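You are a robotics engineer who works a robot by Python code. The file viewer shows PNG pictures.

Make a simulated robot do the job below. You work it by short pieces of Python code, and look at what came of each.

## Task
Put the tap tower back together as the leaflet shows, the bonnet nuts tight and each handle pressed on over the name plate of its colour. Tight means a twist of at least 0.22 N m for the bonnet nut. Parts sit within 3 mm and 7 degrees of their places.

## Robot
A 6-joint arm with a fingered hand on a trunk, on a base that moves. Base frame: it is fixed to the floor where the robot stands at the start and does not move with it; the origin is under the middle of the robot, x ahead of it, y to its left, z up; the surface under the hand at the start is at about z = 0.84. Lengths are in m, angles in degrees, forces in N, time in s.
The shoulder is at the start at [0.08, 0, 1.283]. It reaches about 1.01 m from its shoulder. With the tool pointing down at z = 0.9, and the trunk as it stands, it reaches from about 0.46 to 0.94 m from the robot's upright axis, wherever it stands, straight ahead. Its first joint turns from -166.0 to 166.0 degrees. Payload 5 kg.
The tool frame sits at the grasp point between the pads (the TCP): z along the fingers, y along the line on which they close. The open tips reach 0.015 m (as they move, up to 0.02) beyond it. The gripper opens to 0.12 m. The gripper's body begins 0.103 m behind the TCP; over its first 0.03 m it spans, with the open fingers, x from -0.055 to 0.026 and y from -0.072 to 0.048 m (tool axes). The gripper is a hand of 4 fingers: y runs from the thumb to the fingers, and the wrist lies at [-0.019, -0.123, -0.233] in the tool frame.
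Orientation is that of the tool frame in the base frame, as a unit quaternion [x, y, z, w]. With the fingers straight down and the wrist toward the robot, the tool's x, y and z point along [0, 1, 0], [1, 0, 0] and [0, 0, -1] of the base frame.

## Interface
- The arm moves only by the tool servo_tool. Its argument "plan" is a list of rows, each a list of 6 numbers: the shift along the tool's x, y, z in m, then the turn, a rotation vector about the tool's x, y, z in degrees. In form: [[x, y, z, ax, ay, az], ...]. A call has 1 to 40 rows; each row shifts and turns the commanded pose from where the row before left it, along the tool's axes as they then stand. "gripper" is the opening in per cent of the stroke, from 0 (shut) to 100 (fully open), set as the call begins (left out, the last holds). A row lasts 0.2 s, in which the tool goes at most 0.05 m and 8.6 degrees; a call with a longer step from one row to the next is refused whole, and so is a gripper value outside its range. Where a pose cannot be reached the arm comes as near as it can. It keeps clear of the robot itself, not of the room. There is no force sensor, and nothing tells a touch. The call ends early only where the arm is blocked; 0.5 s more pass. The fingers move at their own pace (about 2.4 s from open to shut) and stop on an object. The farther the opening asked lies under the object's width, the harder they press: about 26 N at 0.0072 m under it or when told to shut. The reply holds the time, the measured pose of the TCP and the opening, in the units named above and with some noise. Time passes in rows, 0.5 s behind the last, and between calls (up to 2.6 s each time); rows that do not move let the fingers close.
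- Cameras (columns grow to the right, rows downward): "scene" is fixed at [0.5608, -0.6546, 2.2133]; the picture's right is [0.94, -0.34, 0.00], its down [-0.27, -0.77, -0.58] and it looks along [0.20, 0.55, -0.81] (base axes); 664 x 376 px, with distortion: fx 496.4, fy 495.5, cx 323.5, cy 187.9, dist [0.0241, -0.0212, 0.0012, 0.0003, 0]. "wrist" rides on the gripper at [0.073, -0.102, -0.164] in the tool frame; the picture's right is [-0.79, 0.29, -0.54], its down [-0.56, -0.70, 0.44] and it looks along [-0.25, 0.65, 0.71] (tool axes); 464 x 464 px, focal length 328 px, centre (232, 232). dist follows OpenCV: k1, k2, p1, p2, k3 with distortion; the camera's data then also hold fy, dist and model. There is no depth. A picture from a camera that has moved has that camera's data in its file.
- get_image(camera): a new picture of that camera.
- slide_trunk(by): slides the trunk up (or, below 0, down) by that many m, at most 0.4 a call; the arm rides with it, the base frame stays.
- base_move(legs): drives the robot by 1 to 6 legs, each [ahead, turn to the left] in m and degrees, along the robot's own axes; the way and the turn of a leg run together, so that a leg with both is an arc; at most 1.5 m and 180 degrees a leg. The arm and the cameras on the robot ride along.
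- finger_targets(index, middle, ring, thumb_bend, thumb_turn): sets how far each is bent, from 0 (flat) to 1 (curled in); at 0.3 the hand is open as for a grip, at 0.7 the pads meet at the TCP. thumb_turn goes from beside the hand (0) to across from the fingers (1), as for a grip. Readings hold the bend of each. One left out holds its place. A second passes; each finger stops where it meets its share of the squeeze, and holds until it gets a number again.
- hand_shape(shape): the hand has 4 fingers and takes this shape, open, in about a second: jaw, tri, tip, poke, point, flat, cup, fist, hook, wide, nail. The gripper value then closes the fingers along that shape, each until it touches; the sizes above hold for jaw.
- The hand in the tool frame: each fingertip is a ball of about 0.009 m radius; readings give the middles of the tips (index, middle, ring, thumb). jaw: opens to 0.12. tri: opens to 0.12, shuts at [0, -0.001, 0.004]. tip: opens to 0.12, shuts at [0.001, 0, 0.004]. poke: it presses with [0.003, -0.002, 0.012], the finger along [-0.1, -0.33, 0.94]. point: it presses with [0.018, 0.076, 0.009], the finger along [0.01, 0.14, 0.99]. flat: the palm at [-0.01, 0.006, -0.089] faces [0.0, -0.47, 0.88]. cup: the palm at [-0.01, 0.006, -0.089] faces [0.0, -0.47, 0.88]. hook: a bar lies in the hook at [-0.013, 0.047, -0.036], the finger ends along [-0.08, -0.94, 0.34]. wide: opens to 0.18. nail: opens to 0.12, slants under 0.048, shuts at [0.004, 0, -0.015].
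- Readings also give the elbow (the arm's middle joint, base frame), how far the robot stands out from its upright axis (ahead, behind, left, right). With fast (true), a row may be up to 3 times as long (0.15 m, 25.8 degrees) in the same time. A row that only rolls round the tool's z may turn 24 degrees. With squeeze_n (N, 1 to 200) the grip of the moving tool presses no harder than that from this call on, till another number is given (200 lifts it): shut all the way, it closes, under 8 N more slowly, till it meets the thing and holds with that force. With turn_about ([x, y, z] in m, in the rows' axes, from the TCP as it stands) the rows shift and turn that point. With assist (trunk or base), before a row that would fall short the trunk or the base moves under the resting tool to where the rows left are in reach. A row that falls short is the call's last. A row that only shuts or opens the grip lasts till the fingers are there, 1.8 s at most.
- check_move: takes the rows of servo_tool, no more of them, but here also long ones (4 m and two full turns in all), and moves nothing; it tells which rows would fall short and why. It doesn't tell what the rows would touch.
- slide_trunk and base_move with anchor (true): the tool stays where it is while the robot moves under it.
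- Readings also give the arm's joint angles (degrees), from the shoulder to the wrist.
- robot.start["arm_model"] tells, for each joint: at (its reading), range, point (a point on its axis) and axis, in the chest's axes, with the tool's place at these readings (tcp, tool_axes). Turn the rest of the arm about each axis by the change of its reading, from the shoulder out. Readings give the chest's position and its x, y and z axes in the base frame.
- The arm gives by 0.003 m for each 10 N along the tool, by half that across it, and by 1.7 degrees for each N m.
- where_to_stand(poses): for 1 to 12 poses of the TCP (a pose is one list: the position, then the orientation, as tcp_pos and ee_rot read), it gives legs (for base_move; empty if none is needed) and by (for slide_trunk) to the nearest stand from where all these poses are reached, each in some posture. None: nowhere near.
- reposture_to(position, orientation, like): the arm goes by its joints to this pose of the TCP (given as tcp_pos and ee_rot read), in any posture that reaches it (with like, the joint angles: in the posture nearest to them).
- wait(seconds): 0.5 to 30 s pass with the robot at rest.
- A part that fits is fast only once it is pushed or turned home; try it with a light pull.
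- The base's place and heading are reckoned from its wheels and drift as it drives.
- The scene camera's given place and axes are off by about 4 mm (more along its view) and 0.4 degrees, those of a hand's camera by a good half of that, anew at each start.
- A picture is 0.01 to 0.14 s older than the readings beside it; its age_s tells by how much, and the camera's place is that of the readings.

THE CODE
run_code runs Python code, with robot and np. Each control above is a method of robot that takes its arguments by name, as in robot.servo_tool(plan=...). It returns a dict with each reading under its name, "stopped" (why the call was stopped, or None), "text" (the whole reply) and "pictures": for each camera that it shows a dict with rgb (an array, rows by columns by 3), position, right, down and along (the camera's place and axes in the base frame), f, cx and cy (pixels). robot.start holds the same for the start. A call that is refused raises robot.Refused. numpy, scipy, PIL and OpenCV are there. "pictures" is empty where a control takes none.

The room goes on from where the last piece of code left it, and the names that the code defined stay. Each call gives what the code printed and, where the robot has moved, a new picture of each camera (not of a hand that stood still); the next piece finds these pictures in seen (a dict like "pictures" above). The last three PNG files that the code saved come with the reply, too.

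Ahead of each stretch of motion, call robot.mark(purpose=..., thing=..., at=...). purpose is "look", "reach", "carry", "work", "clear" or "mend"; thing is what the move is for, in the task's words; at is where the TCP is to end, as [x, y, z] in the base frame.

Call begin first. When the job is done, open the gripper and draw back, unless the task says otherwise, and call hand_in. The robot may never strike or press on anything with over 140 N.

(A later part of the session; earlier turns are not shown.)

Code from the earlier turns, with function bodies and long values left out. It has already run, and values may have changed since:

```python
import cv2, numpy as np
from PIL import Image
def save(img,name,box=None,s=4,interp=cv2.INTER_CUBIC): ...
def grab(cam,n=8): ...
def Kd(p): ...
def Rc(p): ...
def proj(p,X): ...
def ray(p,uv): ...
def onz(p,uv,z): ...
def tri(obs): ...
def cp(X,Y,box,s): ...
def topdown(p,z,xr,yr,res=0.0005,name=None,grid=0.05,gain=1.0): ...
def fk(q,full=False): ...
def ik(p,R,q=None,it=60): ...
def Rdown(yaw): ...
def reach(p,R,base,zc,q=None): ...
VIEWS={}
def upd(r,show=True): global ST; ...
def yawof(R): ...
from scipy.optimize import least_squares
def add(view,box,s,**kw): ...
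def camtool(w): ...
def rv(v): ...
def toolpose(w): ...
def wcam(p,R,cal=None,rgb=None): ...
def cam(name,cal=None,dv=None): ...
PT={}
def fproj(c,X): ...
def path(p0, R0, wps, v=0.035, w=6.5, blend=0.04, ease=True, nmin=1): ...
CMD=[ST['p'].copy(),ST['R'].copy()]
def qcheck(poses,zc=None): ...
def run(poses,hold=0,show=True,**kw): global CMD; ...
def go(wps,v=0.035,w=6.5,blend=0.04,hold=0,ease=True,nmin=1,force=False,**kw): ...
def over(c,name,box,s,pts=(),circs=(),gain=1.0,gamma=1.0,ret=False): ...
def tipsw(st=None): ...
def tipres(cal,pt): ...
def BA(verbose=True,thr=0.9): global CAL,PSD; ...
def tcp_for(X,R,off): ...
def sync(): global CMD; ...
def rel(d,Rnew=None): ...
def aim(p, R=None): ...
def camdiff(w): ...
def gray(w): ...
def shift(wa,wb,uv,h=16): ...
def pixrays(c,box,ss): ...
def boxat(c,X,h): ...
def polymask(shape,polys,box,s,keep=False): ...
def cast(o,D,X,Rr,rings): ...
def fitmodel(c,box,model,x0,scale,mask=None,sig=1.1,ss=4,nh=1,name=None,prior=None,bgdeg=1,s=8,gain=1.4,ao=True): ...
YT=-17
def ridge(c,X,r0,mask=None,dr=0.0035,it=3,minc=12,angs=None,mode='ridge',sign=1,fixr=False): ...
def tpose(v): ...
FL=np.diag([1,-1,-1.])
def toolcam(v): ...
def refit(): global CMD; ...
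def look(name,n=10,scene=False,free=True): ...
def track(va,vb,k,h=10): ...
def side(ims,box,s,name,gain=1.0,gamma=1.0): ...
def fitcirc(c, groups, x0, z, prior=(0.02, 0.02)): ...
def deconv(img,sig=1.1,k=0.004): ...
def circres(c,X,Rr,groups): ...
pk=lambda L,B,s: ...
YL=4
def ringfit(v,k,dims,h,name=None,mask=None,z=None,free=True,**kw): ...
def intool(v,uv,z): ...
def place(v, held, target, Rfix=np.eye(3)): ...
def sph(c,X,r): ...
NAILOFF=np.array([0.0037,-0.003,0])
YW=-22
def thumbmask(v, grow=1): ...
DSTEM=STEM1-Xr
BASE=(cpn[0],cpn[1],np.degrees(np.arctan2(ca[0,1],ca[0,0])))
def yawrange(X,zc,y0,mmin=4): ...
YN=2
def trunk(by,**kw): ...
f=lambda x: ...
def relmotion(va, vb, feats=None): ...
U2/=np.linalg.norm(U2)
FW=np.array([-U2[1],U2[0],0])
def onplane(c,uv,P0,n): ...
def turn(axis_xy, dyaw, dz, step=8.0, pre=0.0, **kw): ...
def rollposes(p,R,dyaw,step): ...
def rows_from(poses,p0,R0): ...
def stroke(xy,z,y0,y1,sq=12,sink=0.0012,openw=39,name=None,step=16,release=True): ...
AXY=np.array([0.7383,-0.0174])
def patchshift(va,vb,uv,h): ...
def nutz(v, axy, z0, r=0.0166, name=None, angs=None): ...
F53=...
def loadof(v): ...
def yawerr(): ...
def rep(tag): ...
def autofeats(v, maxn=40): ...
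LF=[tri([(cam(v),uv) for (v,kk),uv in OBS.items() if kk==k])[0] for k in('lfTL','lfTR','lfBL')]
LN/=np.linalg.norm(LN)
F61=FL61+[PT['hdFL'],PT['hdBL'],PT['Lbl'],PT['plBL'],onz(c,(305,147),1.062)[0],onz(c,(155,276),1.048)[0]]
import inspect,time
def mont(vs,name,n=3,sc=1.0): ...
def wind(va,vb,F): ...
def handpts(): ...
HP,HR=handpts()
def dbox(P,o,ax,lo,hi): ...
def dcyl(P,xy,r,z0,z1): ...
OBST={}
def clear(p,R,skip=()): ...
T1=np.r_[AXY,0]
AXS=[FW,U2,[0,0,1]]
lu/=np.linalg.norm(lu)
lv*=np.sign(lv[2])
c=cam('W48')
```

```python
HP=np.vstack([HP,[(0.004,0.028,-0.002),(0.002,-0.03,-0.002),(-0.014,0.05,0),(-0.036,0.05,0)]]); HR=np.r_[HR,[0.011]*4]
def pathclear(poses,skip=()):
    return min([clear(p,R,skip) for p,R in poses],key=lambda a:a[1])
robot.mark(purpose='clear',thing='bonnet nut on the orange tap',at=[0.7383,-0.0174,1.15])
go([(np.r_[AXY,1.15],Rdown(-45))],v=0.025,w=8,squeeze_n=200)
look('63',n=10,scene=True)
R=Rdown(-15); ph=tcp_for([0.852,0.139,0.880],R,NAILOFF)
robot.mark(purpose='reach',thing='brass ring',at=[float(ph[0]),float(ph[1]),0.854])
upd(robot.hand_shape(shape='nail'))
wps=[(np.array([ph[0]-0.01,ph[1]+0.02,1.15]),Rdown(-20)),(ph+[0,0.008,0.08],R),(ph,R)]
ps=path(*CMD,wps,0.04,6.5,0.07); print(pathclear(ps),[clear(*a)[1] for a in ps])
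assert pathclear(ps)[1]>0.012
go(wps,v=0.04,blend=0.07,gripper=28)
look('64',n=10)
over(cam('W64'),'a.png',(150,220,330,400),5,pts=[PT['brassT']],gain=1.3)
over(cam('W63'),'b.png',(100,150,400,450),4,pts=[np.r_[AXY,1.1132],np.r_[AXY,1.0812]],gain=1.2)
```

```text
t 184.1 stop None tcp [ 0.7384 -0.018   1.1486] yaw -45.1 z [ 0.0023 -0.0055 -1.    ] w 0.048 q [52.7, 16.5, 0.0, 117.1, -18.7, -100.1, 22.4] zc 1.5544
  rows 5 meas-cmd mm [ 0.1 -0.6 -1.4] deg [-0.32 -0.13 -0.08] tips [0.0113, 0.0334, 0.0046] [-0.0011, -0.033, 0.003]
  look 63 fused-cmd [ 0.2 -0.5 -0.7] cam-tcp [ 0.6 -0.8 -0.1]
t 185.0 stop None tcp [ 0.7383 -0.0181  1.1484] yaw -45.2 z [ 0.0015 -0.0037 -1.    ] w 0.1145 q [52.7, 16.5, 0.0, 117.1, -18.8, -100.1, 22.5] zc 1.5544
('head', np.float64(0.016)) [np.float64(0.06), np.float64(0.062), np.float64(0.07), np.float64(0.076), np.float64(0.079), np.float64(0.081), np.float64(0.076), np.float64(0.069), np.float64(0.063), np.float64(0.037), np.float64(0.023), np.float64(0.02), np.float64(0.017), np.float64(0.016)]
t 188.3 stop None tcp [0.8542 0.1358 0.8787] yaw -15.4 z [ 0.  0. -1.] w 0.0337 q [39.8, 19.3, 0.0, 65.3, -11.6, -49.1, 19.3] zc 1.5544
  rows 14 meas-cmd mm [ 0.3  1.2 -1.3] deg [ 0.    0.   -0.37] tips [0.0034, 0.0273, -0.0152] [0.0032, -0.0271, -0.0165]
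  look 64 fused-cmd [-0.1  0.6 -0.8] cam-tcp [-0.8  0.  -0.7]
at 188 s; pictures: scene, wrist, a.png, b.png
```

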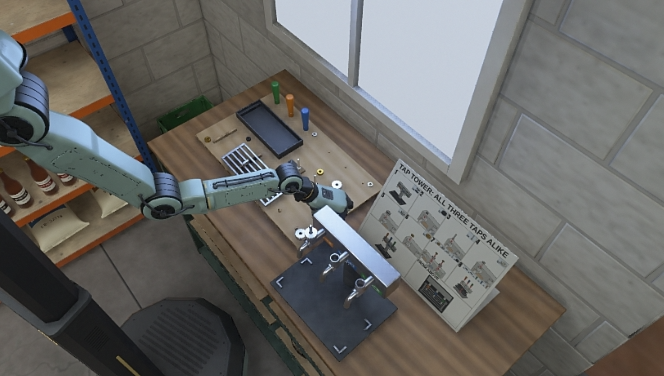

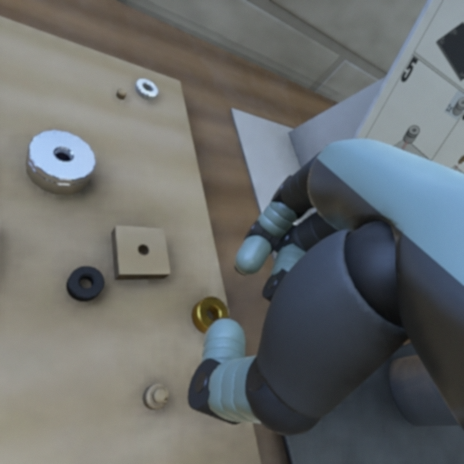

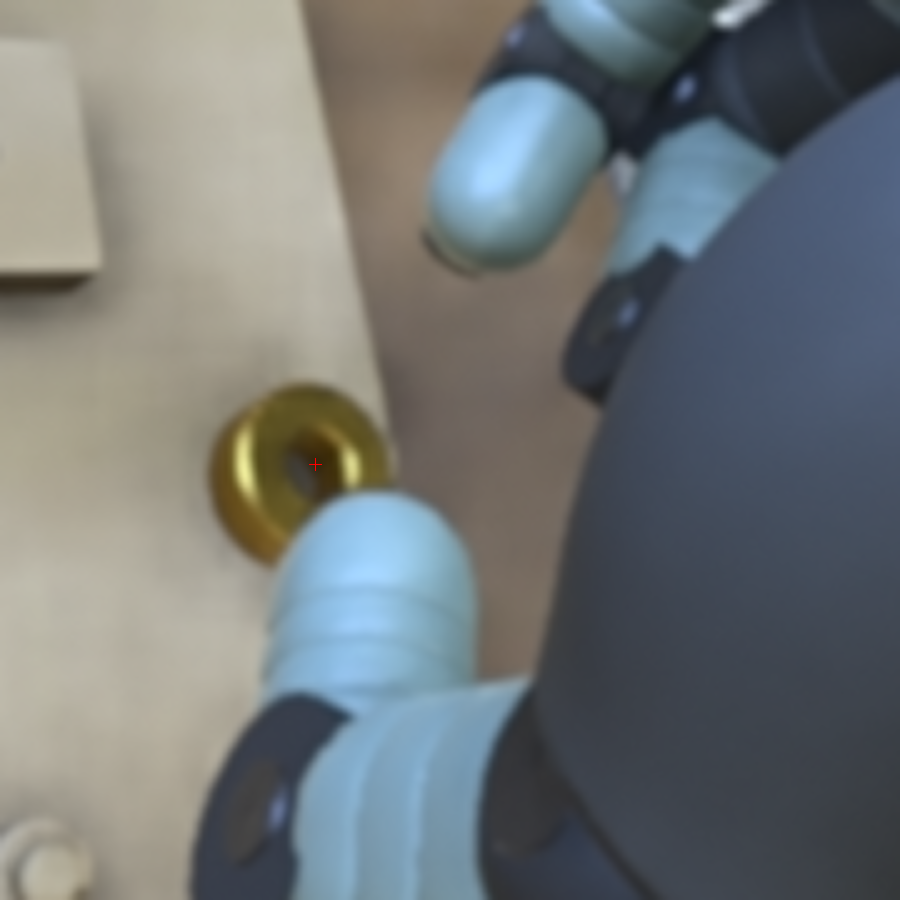

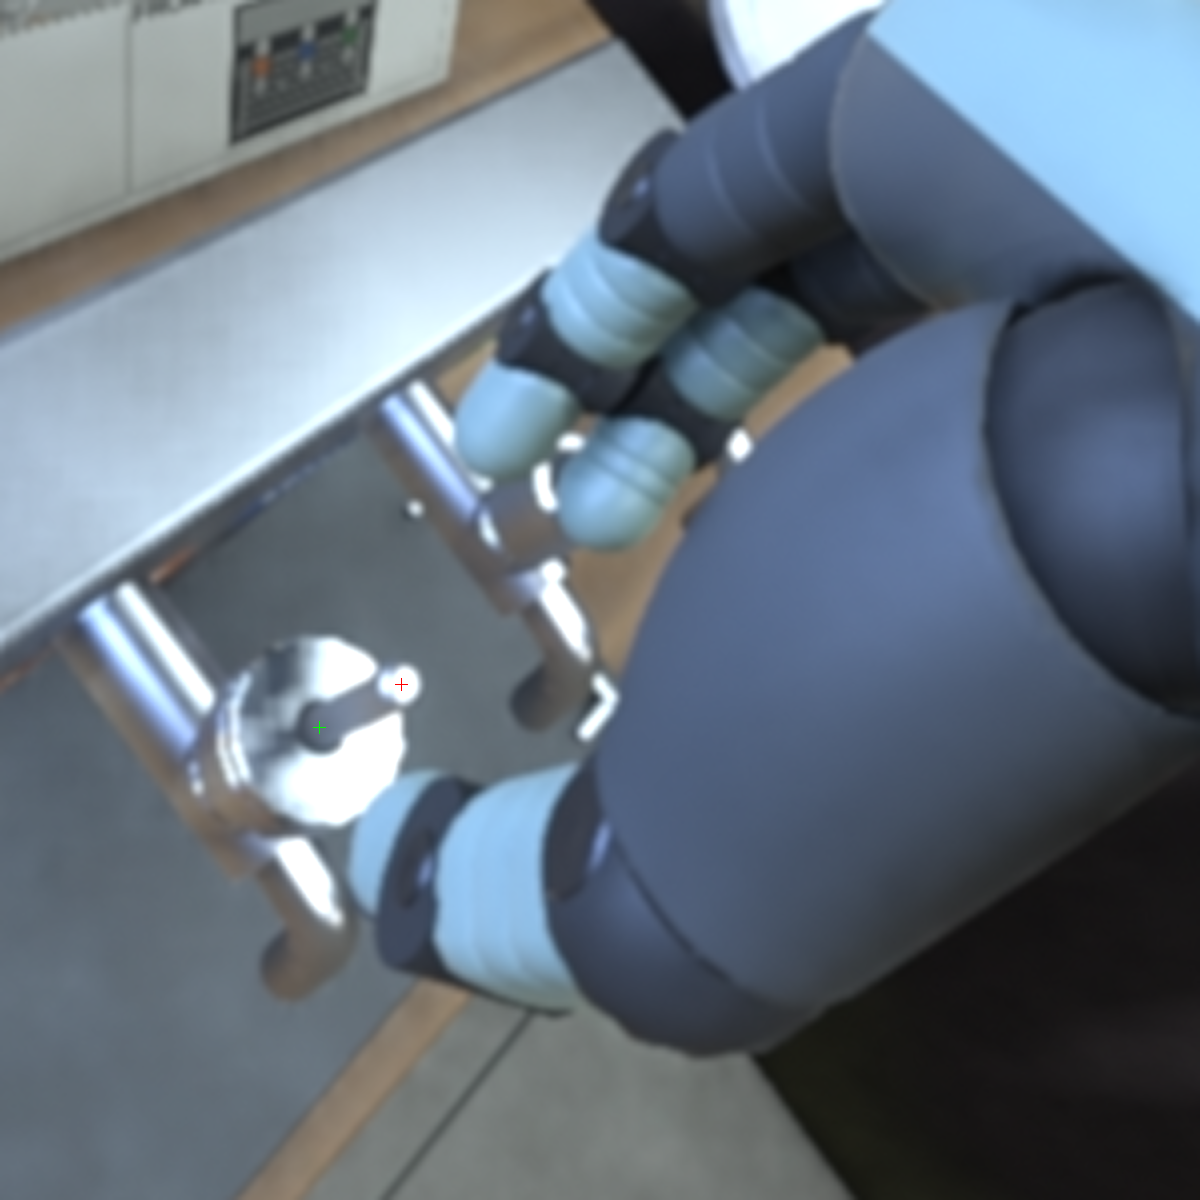

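```python
B=(150,220,330,400)
mk=polymask((464,464),[[(255,640),(275,560),(310,505),(375,480),(440,505),(485,570),(490,700),(260,700)]],B,5)
X,d,e=ringfit('W64','brassT',(0.0108,0.0045,0.007),26,'a.png',mask=mk,z=0.8645,nh=2); print(X,d,e,intool('W64',fproj(cam('W64'),X),(tpose('W64')[0][2]-X[2])))
XB=X
X,d,e=ringfit('W64','sealC',(0.00875,0.0038,0.006),26,'b.png',z=0.863); print(X,d,e); XS2=X
X,d,e=ringfit('W64','wash1',(0.0091,0.0043,0.0045),18,'c.png',z=0.8615); print(X,d,e); XW1=X
```

```text
[0.8532 0.1392 0.8645] [0.0109 0.0061 0.0034] 14.284320841355935 [ 0.0037 -0.0016  0.0147]
[0.8497 0.2145 0.863 ] [0.0089 0.0036 0.0048] 4.646506010349841
[1.0257 0.22   0.8615] [0.0091 0.0043 0.0015] 8.761265552742127
at 188 s; pictures: a.png, b.png, c.png
```

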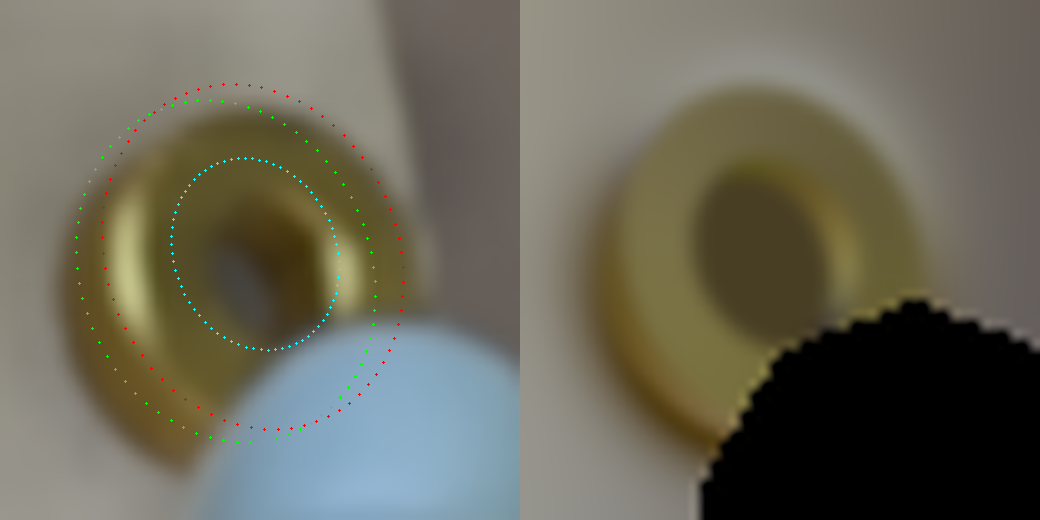

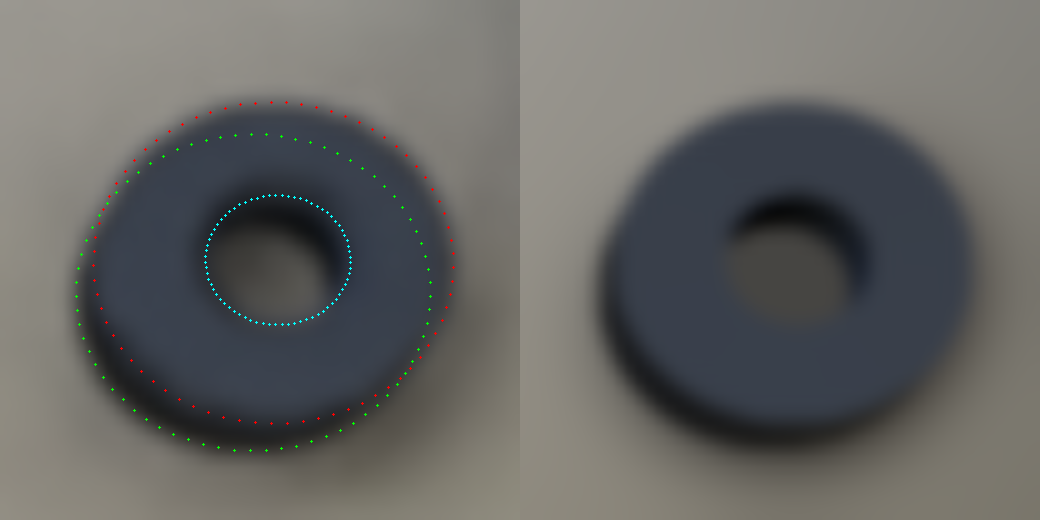

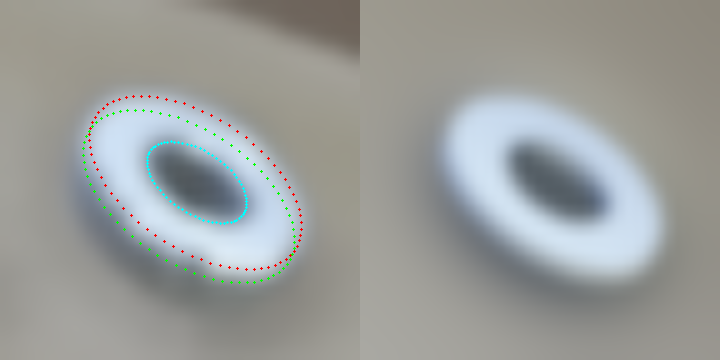

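```python
def brasspts(v,box,mask=None,lev=None):
    im=cv2.GaussianBlur(VIEWS[v]['rgb'].astype(np.float32),(0,0),0.5); x0,y0,x1,y1=box
    ch=((im[...,0]+im[...,1])/2-im[...,2])/(im.sum(2)/3+10); ch=cv2.resize(ch[y0:y1,x0:x1],None,fx=6,fy=6,interpolation=cv2.INTER_CUBIC)
    lev=lev or 0.38
    cs,_=cv2.findContours((ch>lev).astype(np.uint8),cv2.RETR_LIST,cv2.CHAIN_APPROX_NONE); cs=sorted(cs,key=cv2.contourArea)[::-1]
    P=np.array([cp(a,b,box,6) for a,b in cs[0][::4,0]])
    if mask is not None: P=P[mask[np.round(P[:,1]).astype(int),np.round(P[:,0]).astype(int)]]
    return P
def profile(r,h,rho): return [(r-rho+rho*np.sin(a),-rho+rho*np.cos(a)) for a in np.radians([0,30,60,90])]+[(r-rho+rho*np.sin(a),-h+rho-rho*np.cos(a)) for a in np.radians([0,30,60,90])]
TH=np.linspace(0,2*np.pi,90,endpoint=False)
def sild(c,P,X,prof,Rr=np.eye(3)):
    Q=fproj(c,np.vstack([X+np.c_[r*np.cos(TH),r*np.sin(TH),0*TH+z]@Rr.T for r,z in prof])); m=Q.mean(0)
    N=np.c_[np.cos(TH),np.sin(TH)]; hs=((Q-m)@N.T).max(0)
    return ((P-m)@N.T-hs).max(1)
def drawp(c,name,box,s,P,circs=(),pts=(),gain=1.3,gamma=0.9):
    im=over(c,None,box,s,circs=circs,pts=pts,gain=gain,gamma=gamma,ret=True)
    for u,v_ in P: cv2.circle(im,(int((u-box[0]+.5)*s),int((v_-box[1]+.5)*s)),1,(255,255,255),-1)
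    Image.fromarray(im).save(name)
c=cam('W64'); bx=boxat(c,PT['brassT'],28); mk2=cv2.erode(mk.astype(np.uint8),np.ones((3,3),np.uint8)).astype(bool)
P=brasspts('W64',bx,mk2)
for rho in (0.001,0.002,0.003):
    s=least_squares(lambda x:sild(c,P,np.r_[x[:2]/1000,0.8645],profile(x[2]/1000,x[3]/1000,rho)),[852,139,10.8,7],loss='soft_l1',f_scale=0.3); print(rho,s.x,np.sqrt(np.mean(s.fun**2)))
s=least_squares(lambda x:sild(c,P,np.r_[x[:2]/1000,0.8645],profile(x[2]/1000,x[3]/1000,0.002)),[852,139,10.8,7],loss='soft_l1',f_scale=0.3)
XB=np.r_[s.x[:2]/1000,0.8645]; drawp(c,'a.png',bx,12,P,circs=[(XB,s.x[2]/1000),(XB,0.0045),(XB-[0,0,s.x[3]/1000],0.0045)])
print(tpose('W64')[1].T@(XB-tpose('W64')[0]))
```

```text
0.001 [857.5006 136.7436   6.3546  22.416 ] 3.5419157030781916
0.002 [857.7883 136.3804   6.3928  23.859 ] 3.561404193220753
0.003 [858.0864 136.0174   6.4322  25.3036] 3.58099460720243
[0.0022 0.0035 0.0146]
at 188 s; pictures: a.png
```

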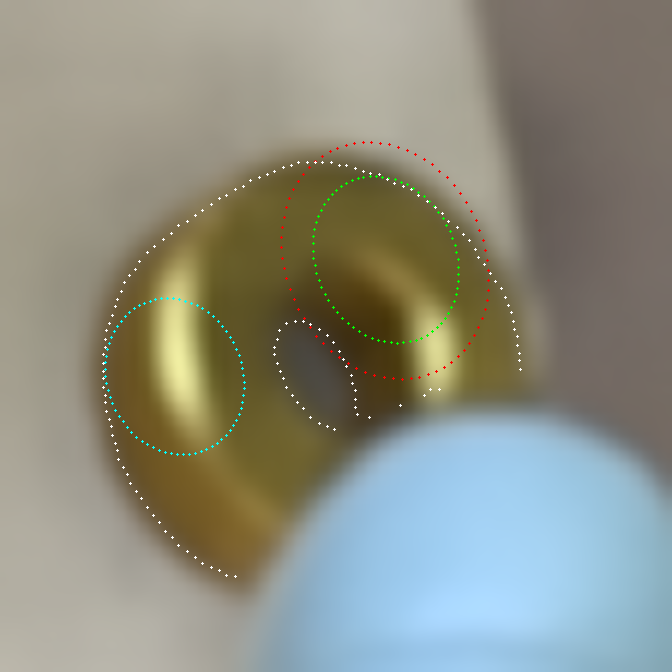

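```python
def outer(P,tol=0.8):
    hl=cv2.convexHull(P.astype(np.float32)); return P[[cv2.pointPolygonTest(hl,(float(a),float(b)),True)<tol for a,b in P]]
P=outer(brasspts('W64',bx,cv2.erode(mk.astype(np.uint8),np.ones((7,7),np.uint8)).astype(bool),0.29))
P=P[np.linalg.norm(P-fproj(c,PT['brassT'])[0],axis=1)>11]
for rho in (0.001,0.003,0.002):
    s=least_squares(lambda x:sild(c,P,np.r_[x[:2]/1000,0.8645],profile(x[2]/1000,x[3]/1000,rho)),[852,139,10.8,7],loss='soft_l1',f_scale=0.3); print(rho,s.x,np.sqrt(np.mean(s.fun**2)))
XB=np.r_[s.x[:2]/1000,0.8645]; drawp(c,'a.png',bx,12,P,circs=[(XB,s.x[2]/1000),(XB,0.0045),(XB-[0,0,s.x[3]/1000],0.0045)])
print(tpose('W64')[1].T@(XB-tpose('W64')[0]))
```

```text
0.001 [852.3056 137.5534  10.8707   9.0667] 0.16581959723524245
0.003 [852.957  136.8414  10.9427  12.0679] 0.17205708558647034
0.002 [852.6313 137.1962  10.9063  10.5694] 0.16635217971559207
[ 0.0016 -0.0017  0.0147]
at 188 s; pictures: a.png
```

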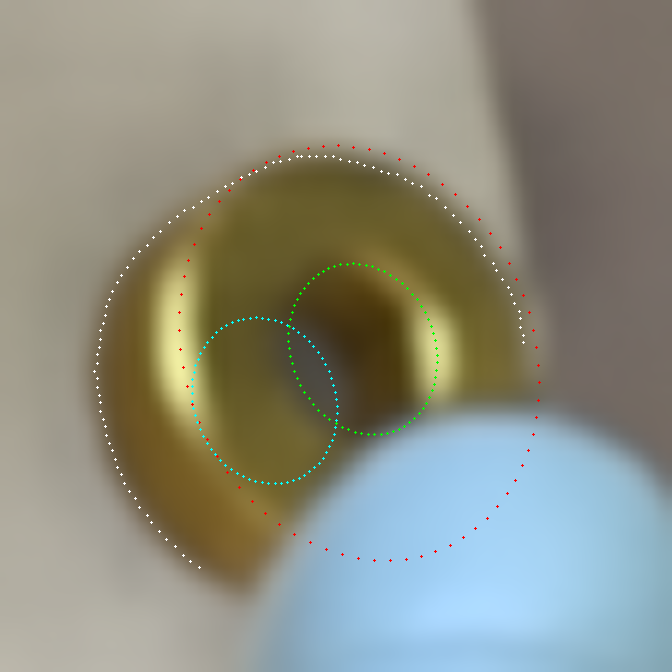

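```python
s=least_squares(lambda x:sild(c,P,np.r_[x[:2]/1000,0.866],profile(x[2]/1000,x[3]/1000,0.001)),[852,139,10.8,9],loss='soft_l1',f_scale=0.3); XB=np.r_[s.x[:2]/1000,0.866]; print(XB)
def pickring(view,X,z=0.8525,sq=5,off=None,lift=4):
    p,R=place(view,np.r_[(NAILOFF if off is None else off)[:2],0],np.r_[X[:2],z])
    go([(p+[0,0,0.010],R),(p,R)],v=0.008,blend=0.004)
    run([],hold=1,gripper=0,squeeze_n=sq)
    go([rel([0,0,0.008*lift])],v=0.008,ease=False)
    t=np.array(ST['fingertips']); print('tips apart %.1f'%(1000*np.linalg.norm(t[0]-t[3])))
pickring('W64',XB)
look('65',n=10)
over(cam('W65'),'a.png',(180,220,320,380),6,gain=1.3)
```

```text
[0.8517 0.1384 0.866 ]
t 190.0 stop None tcp [0.8542 0.1338 0.8532] yaw -15.4 z [ 0.0028 -0.0004 -1.    ] w 0.0337 q [40.2, 20.7, 0.0, 58.6, -12.5, -43.8, 20.5] zc 1.5544
  rows 6 meas-cmd mm [ 0.5  0.4 -0.1] deg [-0.02 -0.17 -0.36] tips [0.0034, 0.0273, -0.0152] [0.0032, -0.0271, -0.0165]
t 191.7 stop None tcp [0.8542 0.1337 0.8534] yaw -15.4 z [ 0.0028 -0.0004 -1.    ] w 0.0141 q [40.2, 20.7, 0.0, 58.6, -12.4, -43.8, 20.5] zc 1.5544
  rows 1 meas-cmd mm [0.5 0.3 0.1] deg [-0.02 -0.17 -0.36] tips [0.0051, 0.015, -0.0133] [0.0029, -0.0207, -0.0168]
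t 193.2 stop None tcp [0.8542 0.1345 0.8854] yaw -15.0 z [ 0.0028 -0.0004 -1.    ] w 0.0135 q [40.2, 19.2, 0.0, 66.4, -10.8, -49.9, 18.1] zc 1.5544
  rows 5 meas-cmd mm [0.5 1.1 0.1] deg [-0.02 -0.17  0.05] tips [0.0051, 0.015, -0.0133] [0.0029, -0.0207, -0.0168]
tips apart 35.9
  look 65 fused-cmd [ 0.4  0.6 -0.1] cam-tcp [ 0.5  0.3 -0.7]
at 193 s; pictures: scene, wrist, a.png
```

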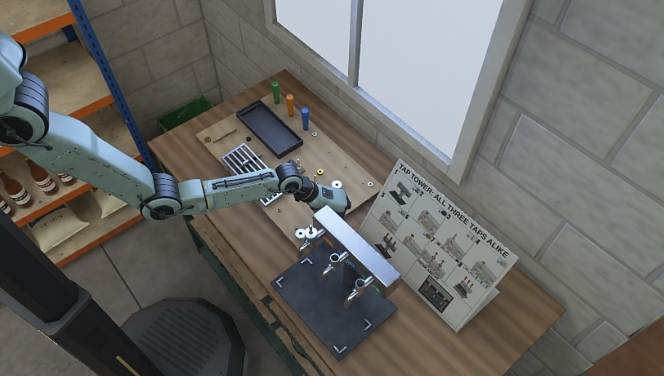

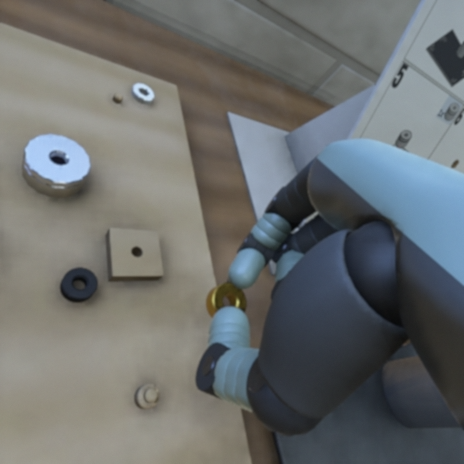

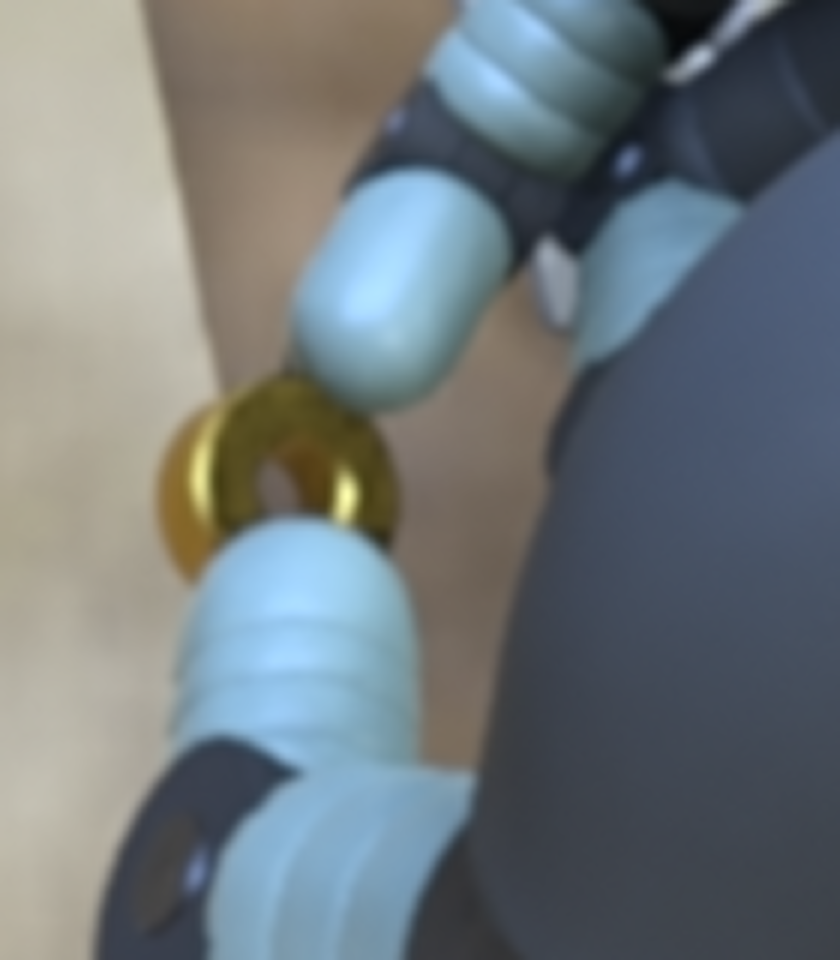

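```python
B=(180,220,320,380)
mkb=polymask((464,464),[[(165,720),(185,590),(215,535),(270,505),(340,505),(400,540),(430,620),(430,760)],[(280,300),(285,375),(330,400),(370,425),(430,400),(520,250),(420,150)]],B,6)
ct=toolcam('W65'); X0=FL@np.array([0.003,-0.003,-0.0128]); bx=boxat(ct,X0,30)
P=outer(brasspts('W65',bx,mkb,0.36)); P=P[np.linalg.norm(P-fproj(ct,X0)[0],axis=1)>11]
def ringpose(ct,P,X0,r,h,rho,zs=0.0007,ts=6,extra=None):
    def f(x):
        X=X0+x[:3]/1000; Rr=rv(np.radians([x[3],x[4],0]))
        e=[sild(ct,P,X,profile(r+x[5]/1000,h,rho),Rr)/0.3/np.sqrt(max(1,len(P)/20)),[x[2]/1000/zs,x[3]/ts,x[4]/ts,x[5]/0.15]]
        if extra: e.append(extra(X,Rr))
        return np.concatenate(e)
    s=least_squares(f,np.zeros(6),loss='soft_l1'); x=s.x; sd=np.sqrt(np.diag(np.linalg.inv(s.jac.T@s.jac)))
    return X0+x[:3]/1000,rv(np.radians([x[3],x[4],0])),x,sd
X,Rr,x,sd=ringpose(ct,P,X0,0.0109,0.009,0.001); print(FL@X,x.round(2),sd.round(2))
drawp(ct,'a.png',bx,12,P,circs=[(X,0.0109,Rr),(X,0.0045,Rr),(X-Rr[:,2]*0.009,0.0045,Rr),(X-Rr[:,2]*0.009,0.0109,Rr)])
```

```text
[ 0.006  -0.0051 -0.0127] [ 2.98  2.08 -0.15  2.36 -0.14 -0.25] [0.4  0.45 0.72 2.16 1.97 0.15]
at 193 s; pictures: a.png
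```

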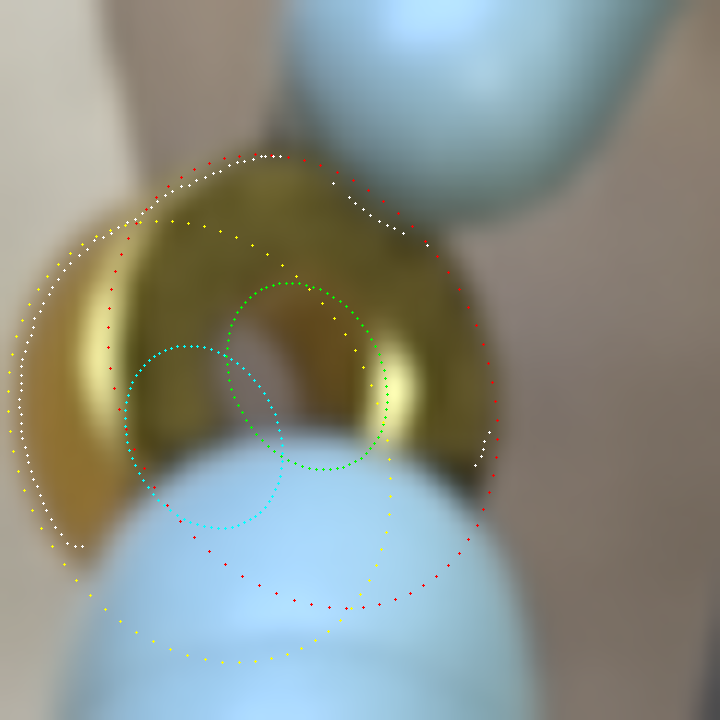

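```python
HB=np.array([0.0051,-0.0039,-0.0108]); HBb=HB+[0,0,0.009]
R=Rdown(-17); ST1=np.r_[AXY,1.1132]; ph=tcp_for(ST1+[0,0,0.021],R,HBb)
wps=[(CMD[0]+[0,0.012,0.08],CMD[1]),(np.array([CMD[0][0]-0.012,CMD[0][1]+0.022,1.15]),R),(ph+[0.005,0.01,0.022],R),(ph,R)]
ps=path(*CMD,wps,0.035,6.5,0.07); print(pathclear(ps),[float(clear(*a)[1]) for a in ps]); assert pathclear(ps)[1]>0.012
robot.mark(purpose='carry',thing='brass ring',at=[float(ph[0]),float(ph[1]),1.081])
go(wps,v=0.035,blend=0.07)
look('66',n=12,scene=True)
c=cam('W66'); p,R=tpose('W66')
over(c,'a.png',(150,240,290,380),7,pts=[ST1,np.r_[AXY,1.0812]],circs=[(np.r_[AXY,1.0812],0.0166),(p+R@HB,0.0109),(p+R@HBb,0.0109)],gain=1.1)
s=cam('S66'); over(s,'b.png',boxat(s,ST1,25),16,pts=[ST1,p+R@HB,np.r_[AXY,1.0812]],gain=1.3)
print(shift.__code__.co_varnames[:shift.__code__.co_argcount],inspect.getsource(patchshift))
```

```text
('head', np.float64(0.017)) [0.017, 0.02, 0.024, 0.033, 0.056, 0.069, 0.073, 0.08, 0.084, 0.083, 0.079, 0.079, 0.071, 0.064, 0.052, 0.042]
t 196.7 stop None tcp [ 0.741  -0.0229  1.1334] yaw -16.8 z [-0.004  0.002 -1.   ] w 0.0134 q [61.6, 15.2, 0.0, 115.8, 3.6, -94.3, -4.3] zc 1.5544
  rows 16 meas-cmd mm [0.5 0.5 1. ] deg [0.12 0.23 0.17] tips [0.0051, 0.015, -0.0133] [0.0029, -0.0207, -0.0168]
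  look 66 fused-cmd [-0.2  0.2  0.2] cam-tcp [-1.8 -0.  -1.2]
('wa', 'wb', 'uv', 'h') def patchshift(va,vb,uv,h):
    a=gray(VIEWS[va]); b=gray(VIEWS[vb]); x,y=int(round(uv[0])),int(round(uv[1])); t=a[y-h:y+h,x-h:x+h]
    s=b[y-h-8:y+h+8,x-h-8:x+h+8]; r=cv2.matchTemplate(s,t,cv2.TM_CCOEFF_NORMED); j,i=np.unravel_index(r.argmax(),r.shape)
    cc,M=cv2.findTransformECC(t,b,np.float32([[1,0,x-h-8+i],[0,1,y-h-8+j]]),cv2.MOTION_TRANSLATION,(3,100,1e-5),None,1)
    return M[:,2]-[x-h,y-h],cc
at 197 s; pictures: scene, wrist, a.png, b.png
```

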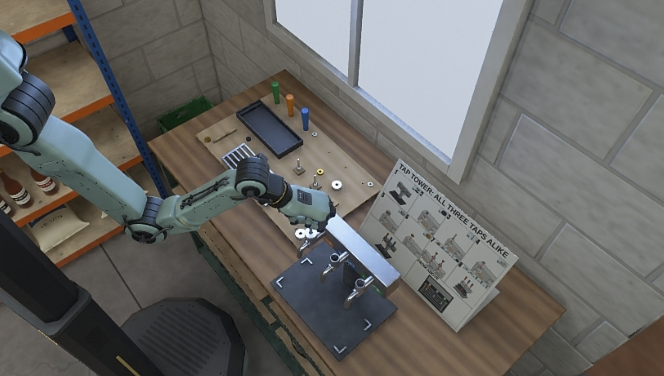

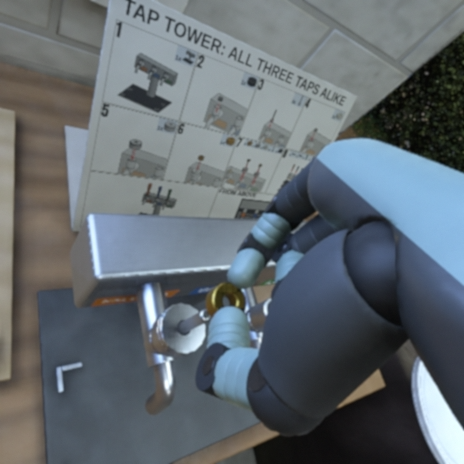

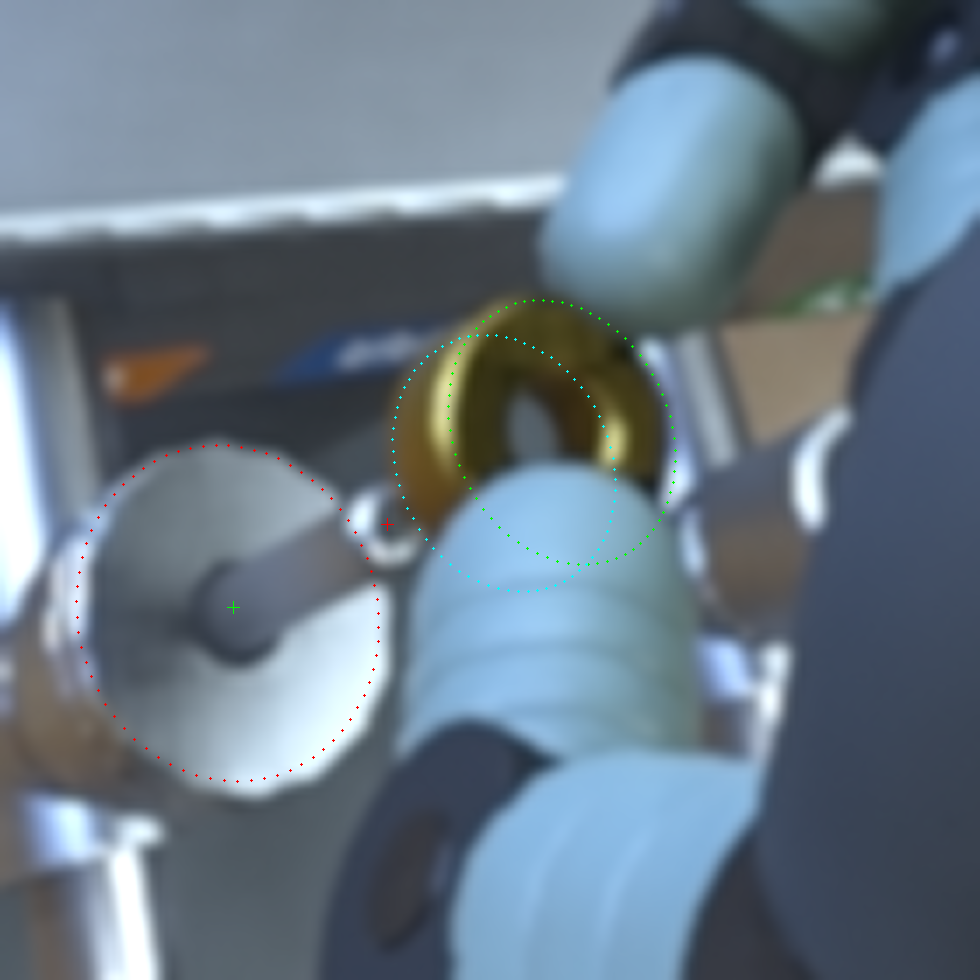

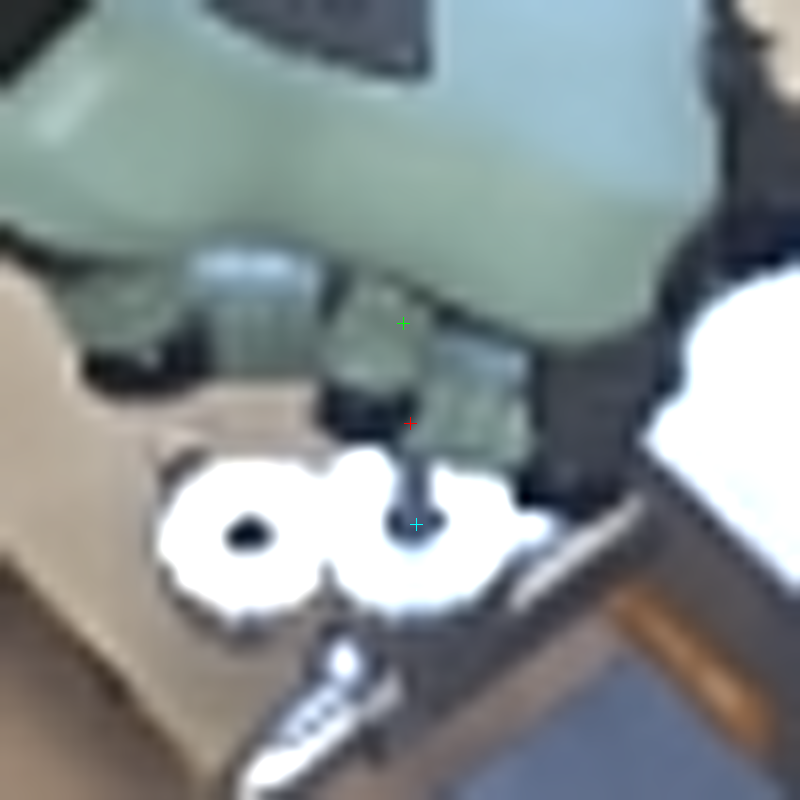

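```python
B=(150,240,290,380)
c=cam('W66'); S=onz(c,cp(384,524,B,7),1.1127)[0]; print('stem',S,S-ST1)
ct=toolcam('W66'); uv=fproj(ct,FL@HBb)[0]+[-0.5,0]; HBb=intool('W66',uv,HBb[2]); print(HBb)
S=np.r_[0.5*(S[:2]+AXY),1.1132]
def thread(view,held,S,down,pre=0.004,post=0.0015,v=0.002,**kw):
    # bring the held point to S along the camera's ray (depth errors cancel there), then go straight down
    p,R=place(view,held,S); c=cam(view); pt,Rt=tpose(view); d=pt+Rt@held-c['position']; d/=-d[2]
    ps=path(*CMD,[(p-d*pre*0.5+[0,0,pre*0.75],R)],0.008,6,0.004)+path(p-d*pre*0.5+[0,0,pre*0.75],R,[(p-d*pre*0.3,R),(p+d*post*0.3,R),(p-[0,0,down],R)],v,6,0.001,ease=False)
    return run(ps,**kw)
thread('W66',HBb,S,0.007)
look('67',n=8,free=False)
c=cam('W67'); p,R=tpose('W67')
over(c,'a.png',(150,240,290,380),7,pts=[ST1,np.r_[AXY,1.0812]],circs=[(np.r_[AXY,1.0812],0.0166),(p+R@(HBb-[0,0,0.009]),0.0109),(p+R@HBb,0.0109)],gain=1.1)
```

```text
stem [ 0.7384 -0.0174  1.1127] [ 0.0001  0.     -0.0005]
[ 0.0054 -0.0041 -0.0018]
t 199.4 stop None tcp [ 0.7403 -0.0237  1.1037] yaw -16.8 z [-0.004  0.002 -1.   ] w 0.013 q [61.7, 13.0, 0.0, 113.3, 3.5, -89.5, -4.6] zc 1.5544
  rows 12 meas-cmd mm [-0.6  0.3 -0.5] deg [0.12 0.23 0.17] tips [0.0045, 0.0143, -0.0152] [0.0028, -0.0208, -0.0161]
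  look 67 fused-cmd [-0.4  0.7 -1.1] cam-tcp [ 0.4  0.8 -1.3]
at 199 s; pictures: scene, wrist, a.png
```

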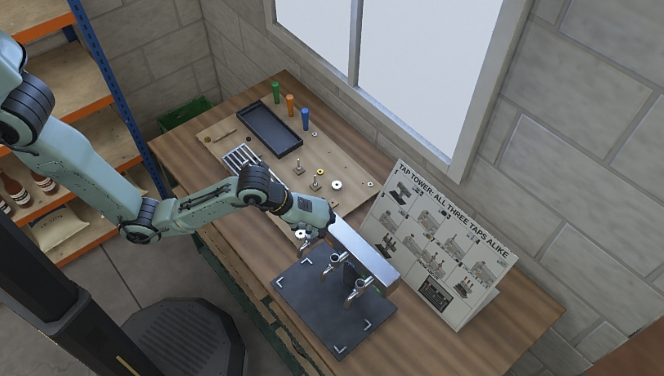

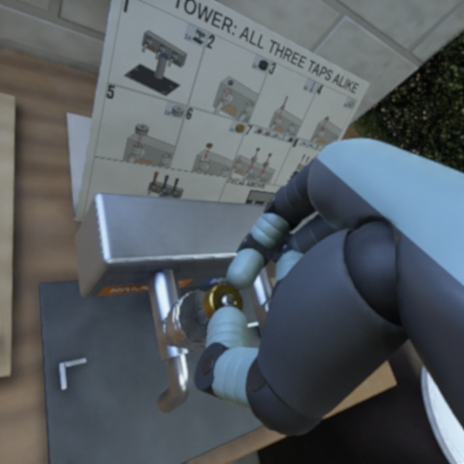

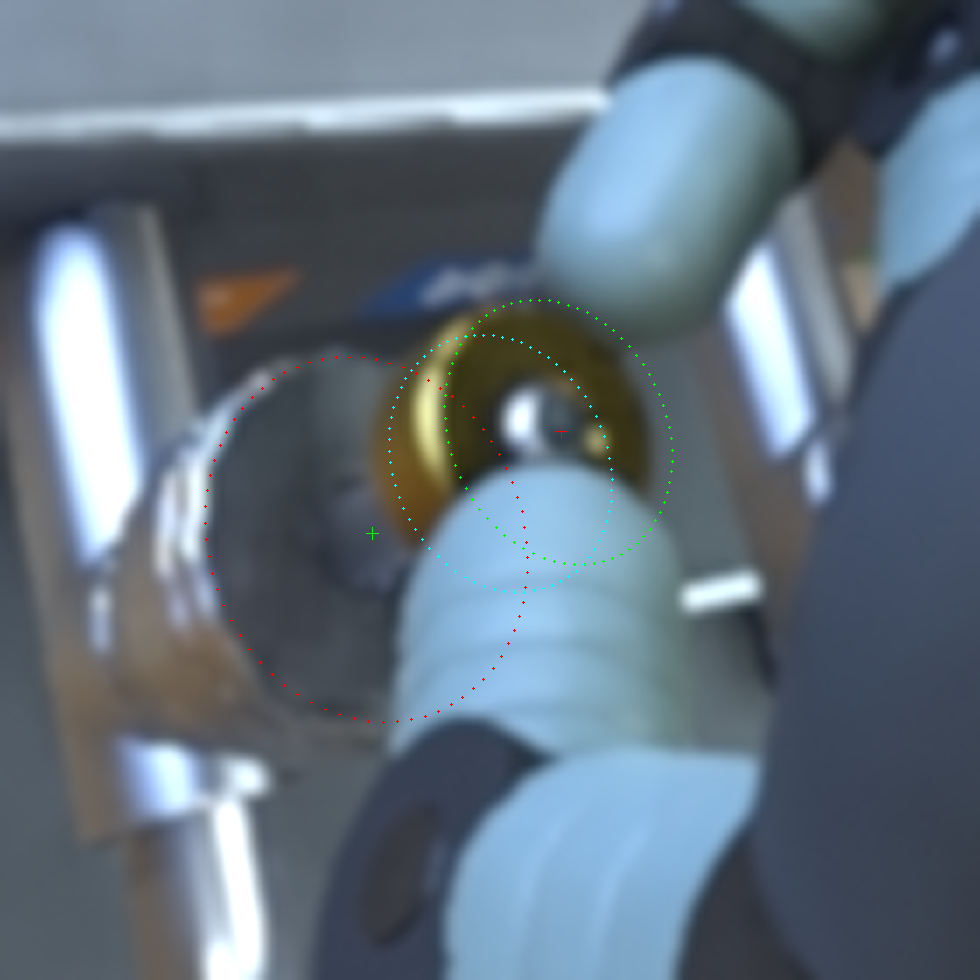

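```python
d=CMD[1]@np.array([0.0006,-0.0005,0]); p0=CMD[0]+d
go([(p0-[0,0,0.004],CMD[1]),(np.r_[p0[:2],1.0795],CMD[1])],v=0.005,blend=0.002)
look('68',n=8,free=False)
c=cam('W68'); p,R=tpose('W68')
over(c,'a.png',(150,240,290,380),7,pts=[ST1,np.r_[AXY,1.0812]],circs=[(np.r_[AXY,1.0812],0.0166),(np.r_[AXY,1.0902],0.0109),(np.r_[AXY,1.0812],0.0109)],gain=1.1)
```

```text
t 201.0 stop None tcp [ 0.7419 -0.0231  1.0831] yaw -16.9 z [ 0.0044  0.0008 -1.    ] w 0.0141 q [61.7, 11.6, 0.0, 111.2, 3.6, -85.8, -4.8] zc 1.553
  rows 7 meas-cmd mm [1.3 0.2 3.6] deg [ 0.05 -0.26  0.08] tips [0.0045, 0.0143, -0.0152] [0.0034, -0.0201, -0.017]
  look 68 fused-cmd [0.5 0.1 2.9] cam-tcp [-1.5 -0.2 -1.4]
at 201 s; pictures: scene, wrist, a.png
```

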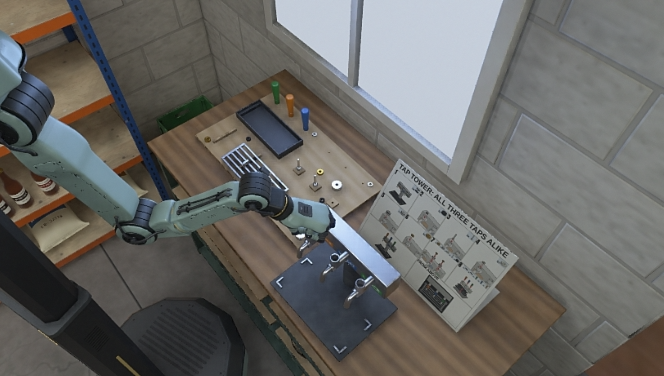

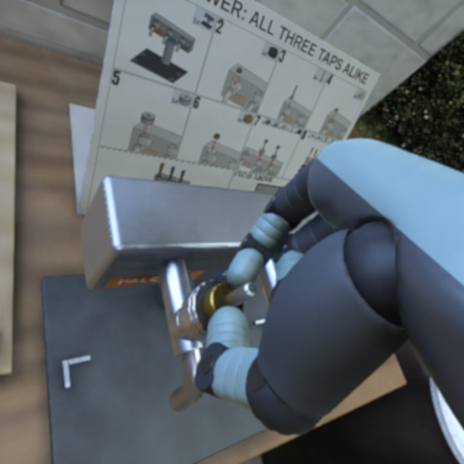

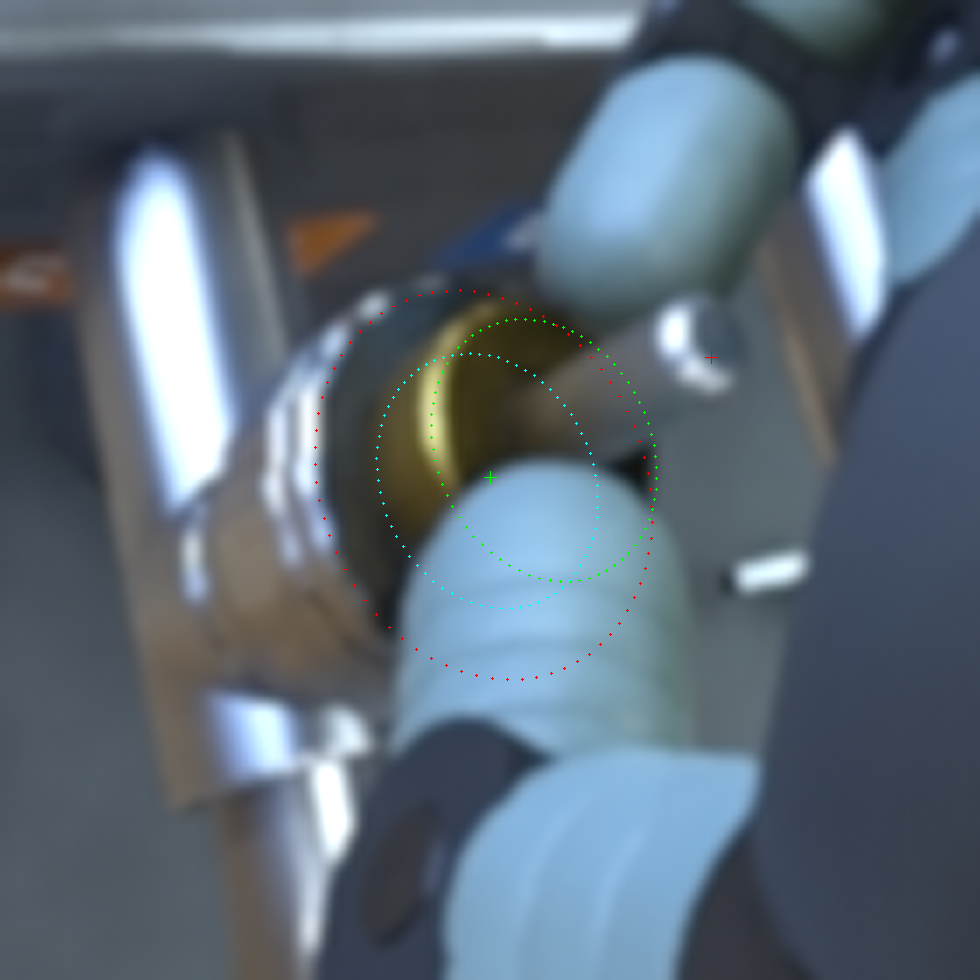

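```python
print(ST['fingertips'])
c=cam('W64'); print(onz(c,[[113,227],[166,227],[170,274],[116,277]],0.864).round(4))
OBST['stem1']=lambda P:dcyl(P,AXY,0.004,1.08,1.1135)
robot.mark(purpose='clear',thing='brass ring',at=[float(CMD[0][0]),float(CMD[0][1]),1.15])
run([rel([0,0,0.002])],hold=2,gripper=26)
look('69',n=6,free=False)
R=Rdown(15); ph=tcp_for([0.8497,0.2145,0.878],R,NAILOFF); p0=CMD[0].copy()
wps=[(np.r_[p0[:2],1.165],CMD[1]),(np.array([ph[0]-0.02,ph[1]-0.02,1.12]),Rdown(8)),(ph+[0,0,0.07],R),(ph,R)]
ps=path(*CMD,wps,0.04,6.5,0.035); print([(clear(*a)[0],float(clear(*a)[1])) for a in ps]); print([a[0].round(3).tolist() for a in ps[:6]])
over(cam('W69'),'a.png',(150,240,290,380),7,circs=[(np.r_[AXY,1.0812],0.0166),(np.r_[AXY,1.0902],0.0109)],gain=1.3)
```

```text
[[0.0045, 0.0143, -0.0152], [-0.0127, -0.0034, -0.0675], [-0.0327, -0.0058, -0.0764], [0.0034, -0.0201, -0.017]]
[[0.8862 0.2107 0.864 ]
 [0.9002 0.1792 0.864 ]
 [0.8687 0.1702 0.864 ]
 [0.8565 0.2008 0.864 ]]
t 202.1 stop None tcp [ 0.7408 -0.0232  1.0806] yaw -17.0 z [-0.0024  0.0032 -1.    ] w 0.0301 q [61.6, 11.4, 0.0, 111.2, 3.5, -85.8, -4.8] zc 1.5544
  rows 3 meas-cmd mm [ 0.2  0.1 -0.9] deg [0.19 0.13 0.01] tips [0.0043, 0.0227, -0.015] [0.0036, -0.0271, -0.0163]
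  look 69 fused-cmd [ 0.3  0.8 -1.3] cam-tcp [ 0.2  1.4 -0.8]
[('tap1', 0.006), ('stem1', 0.013), ('stem1', 0.034), ('stem1', 0.045), ('stem1', 0.06), ('head', 0.071), ('head', 0.07), ('head', 0.082), ('head', 0.106), ('head', 0.119), ('head', 0.112), ('head', 0.088), ('head', 0.073), ('lev2', 0.056), ('lev2', 0.046), ('lev2', 0.046), ('lev2', 0.046)]
[[0.741, -0.023, 1.094], [0.741, -0.023, 1.119], [0.743, -0.019, 1.151], [0.752, 0.004, 1.159], [0.767, 0.038, 1.152], [0.782, 0.072, 1.145]]
at 202 s; pictures: scene, wrist, a.png
```

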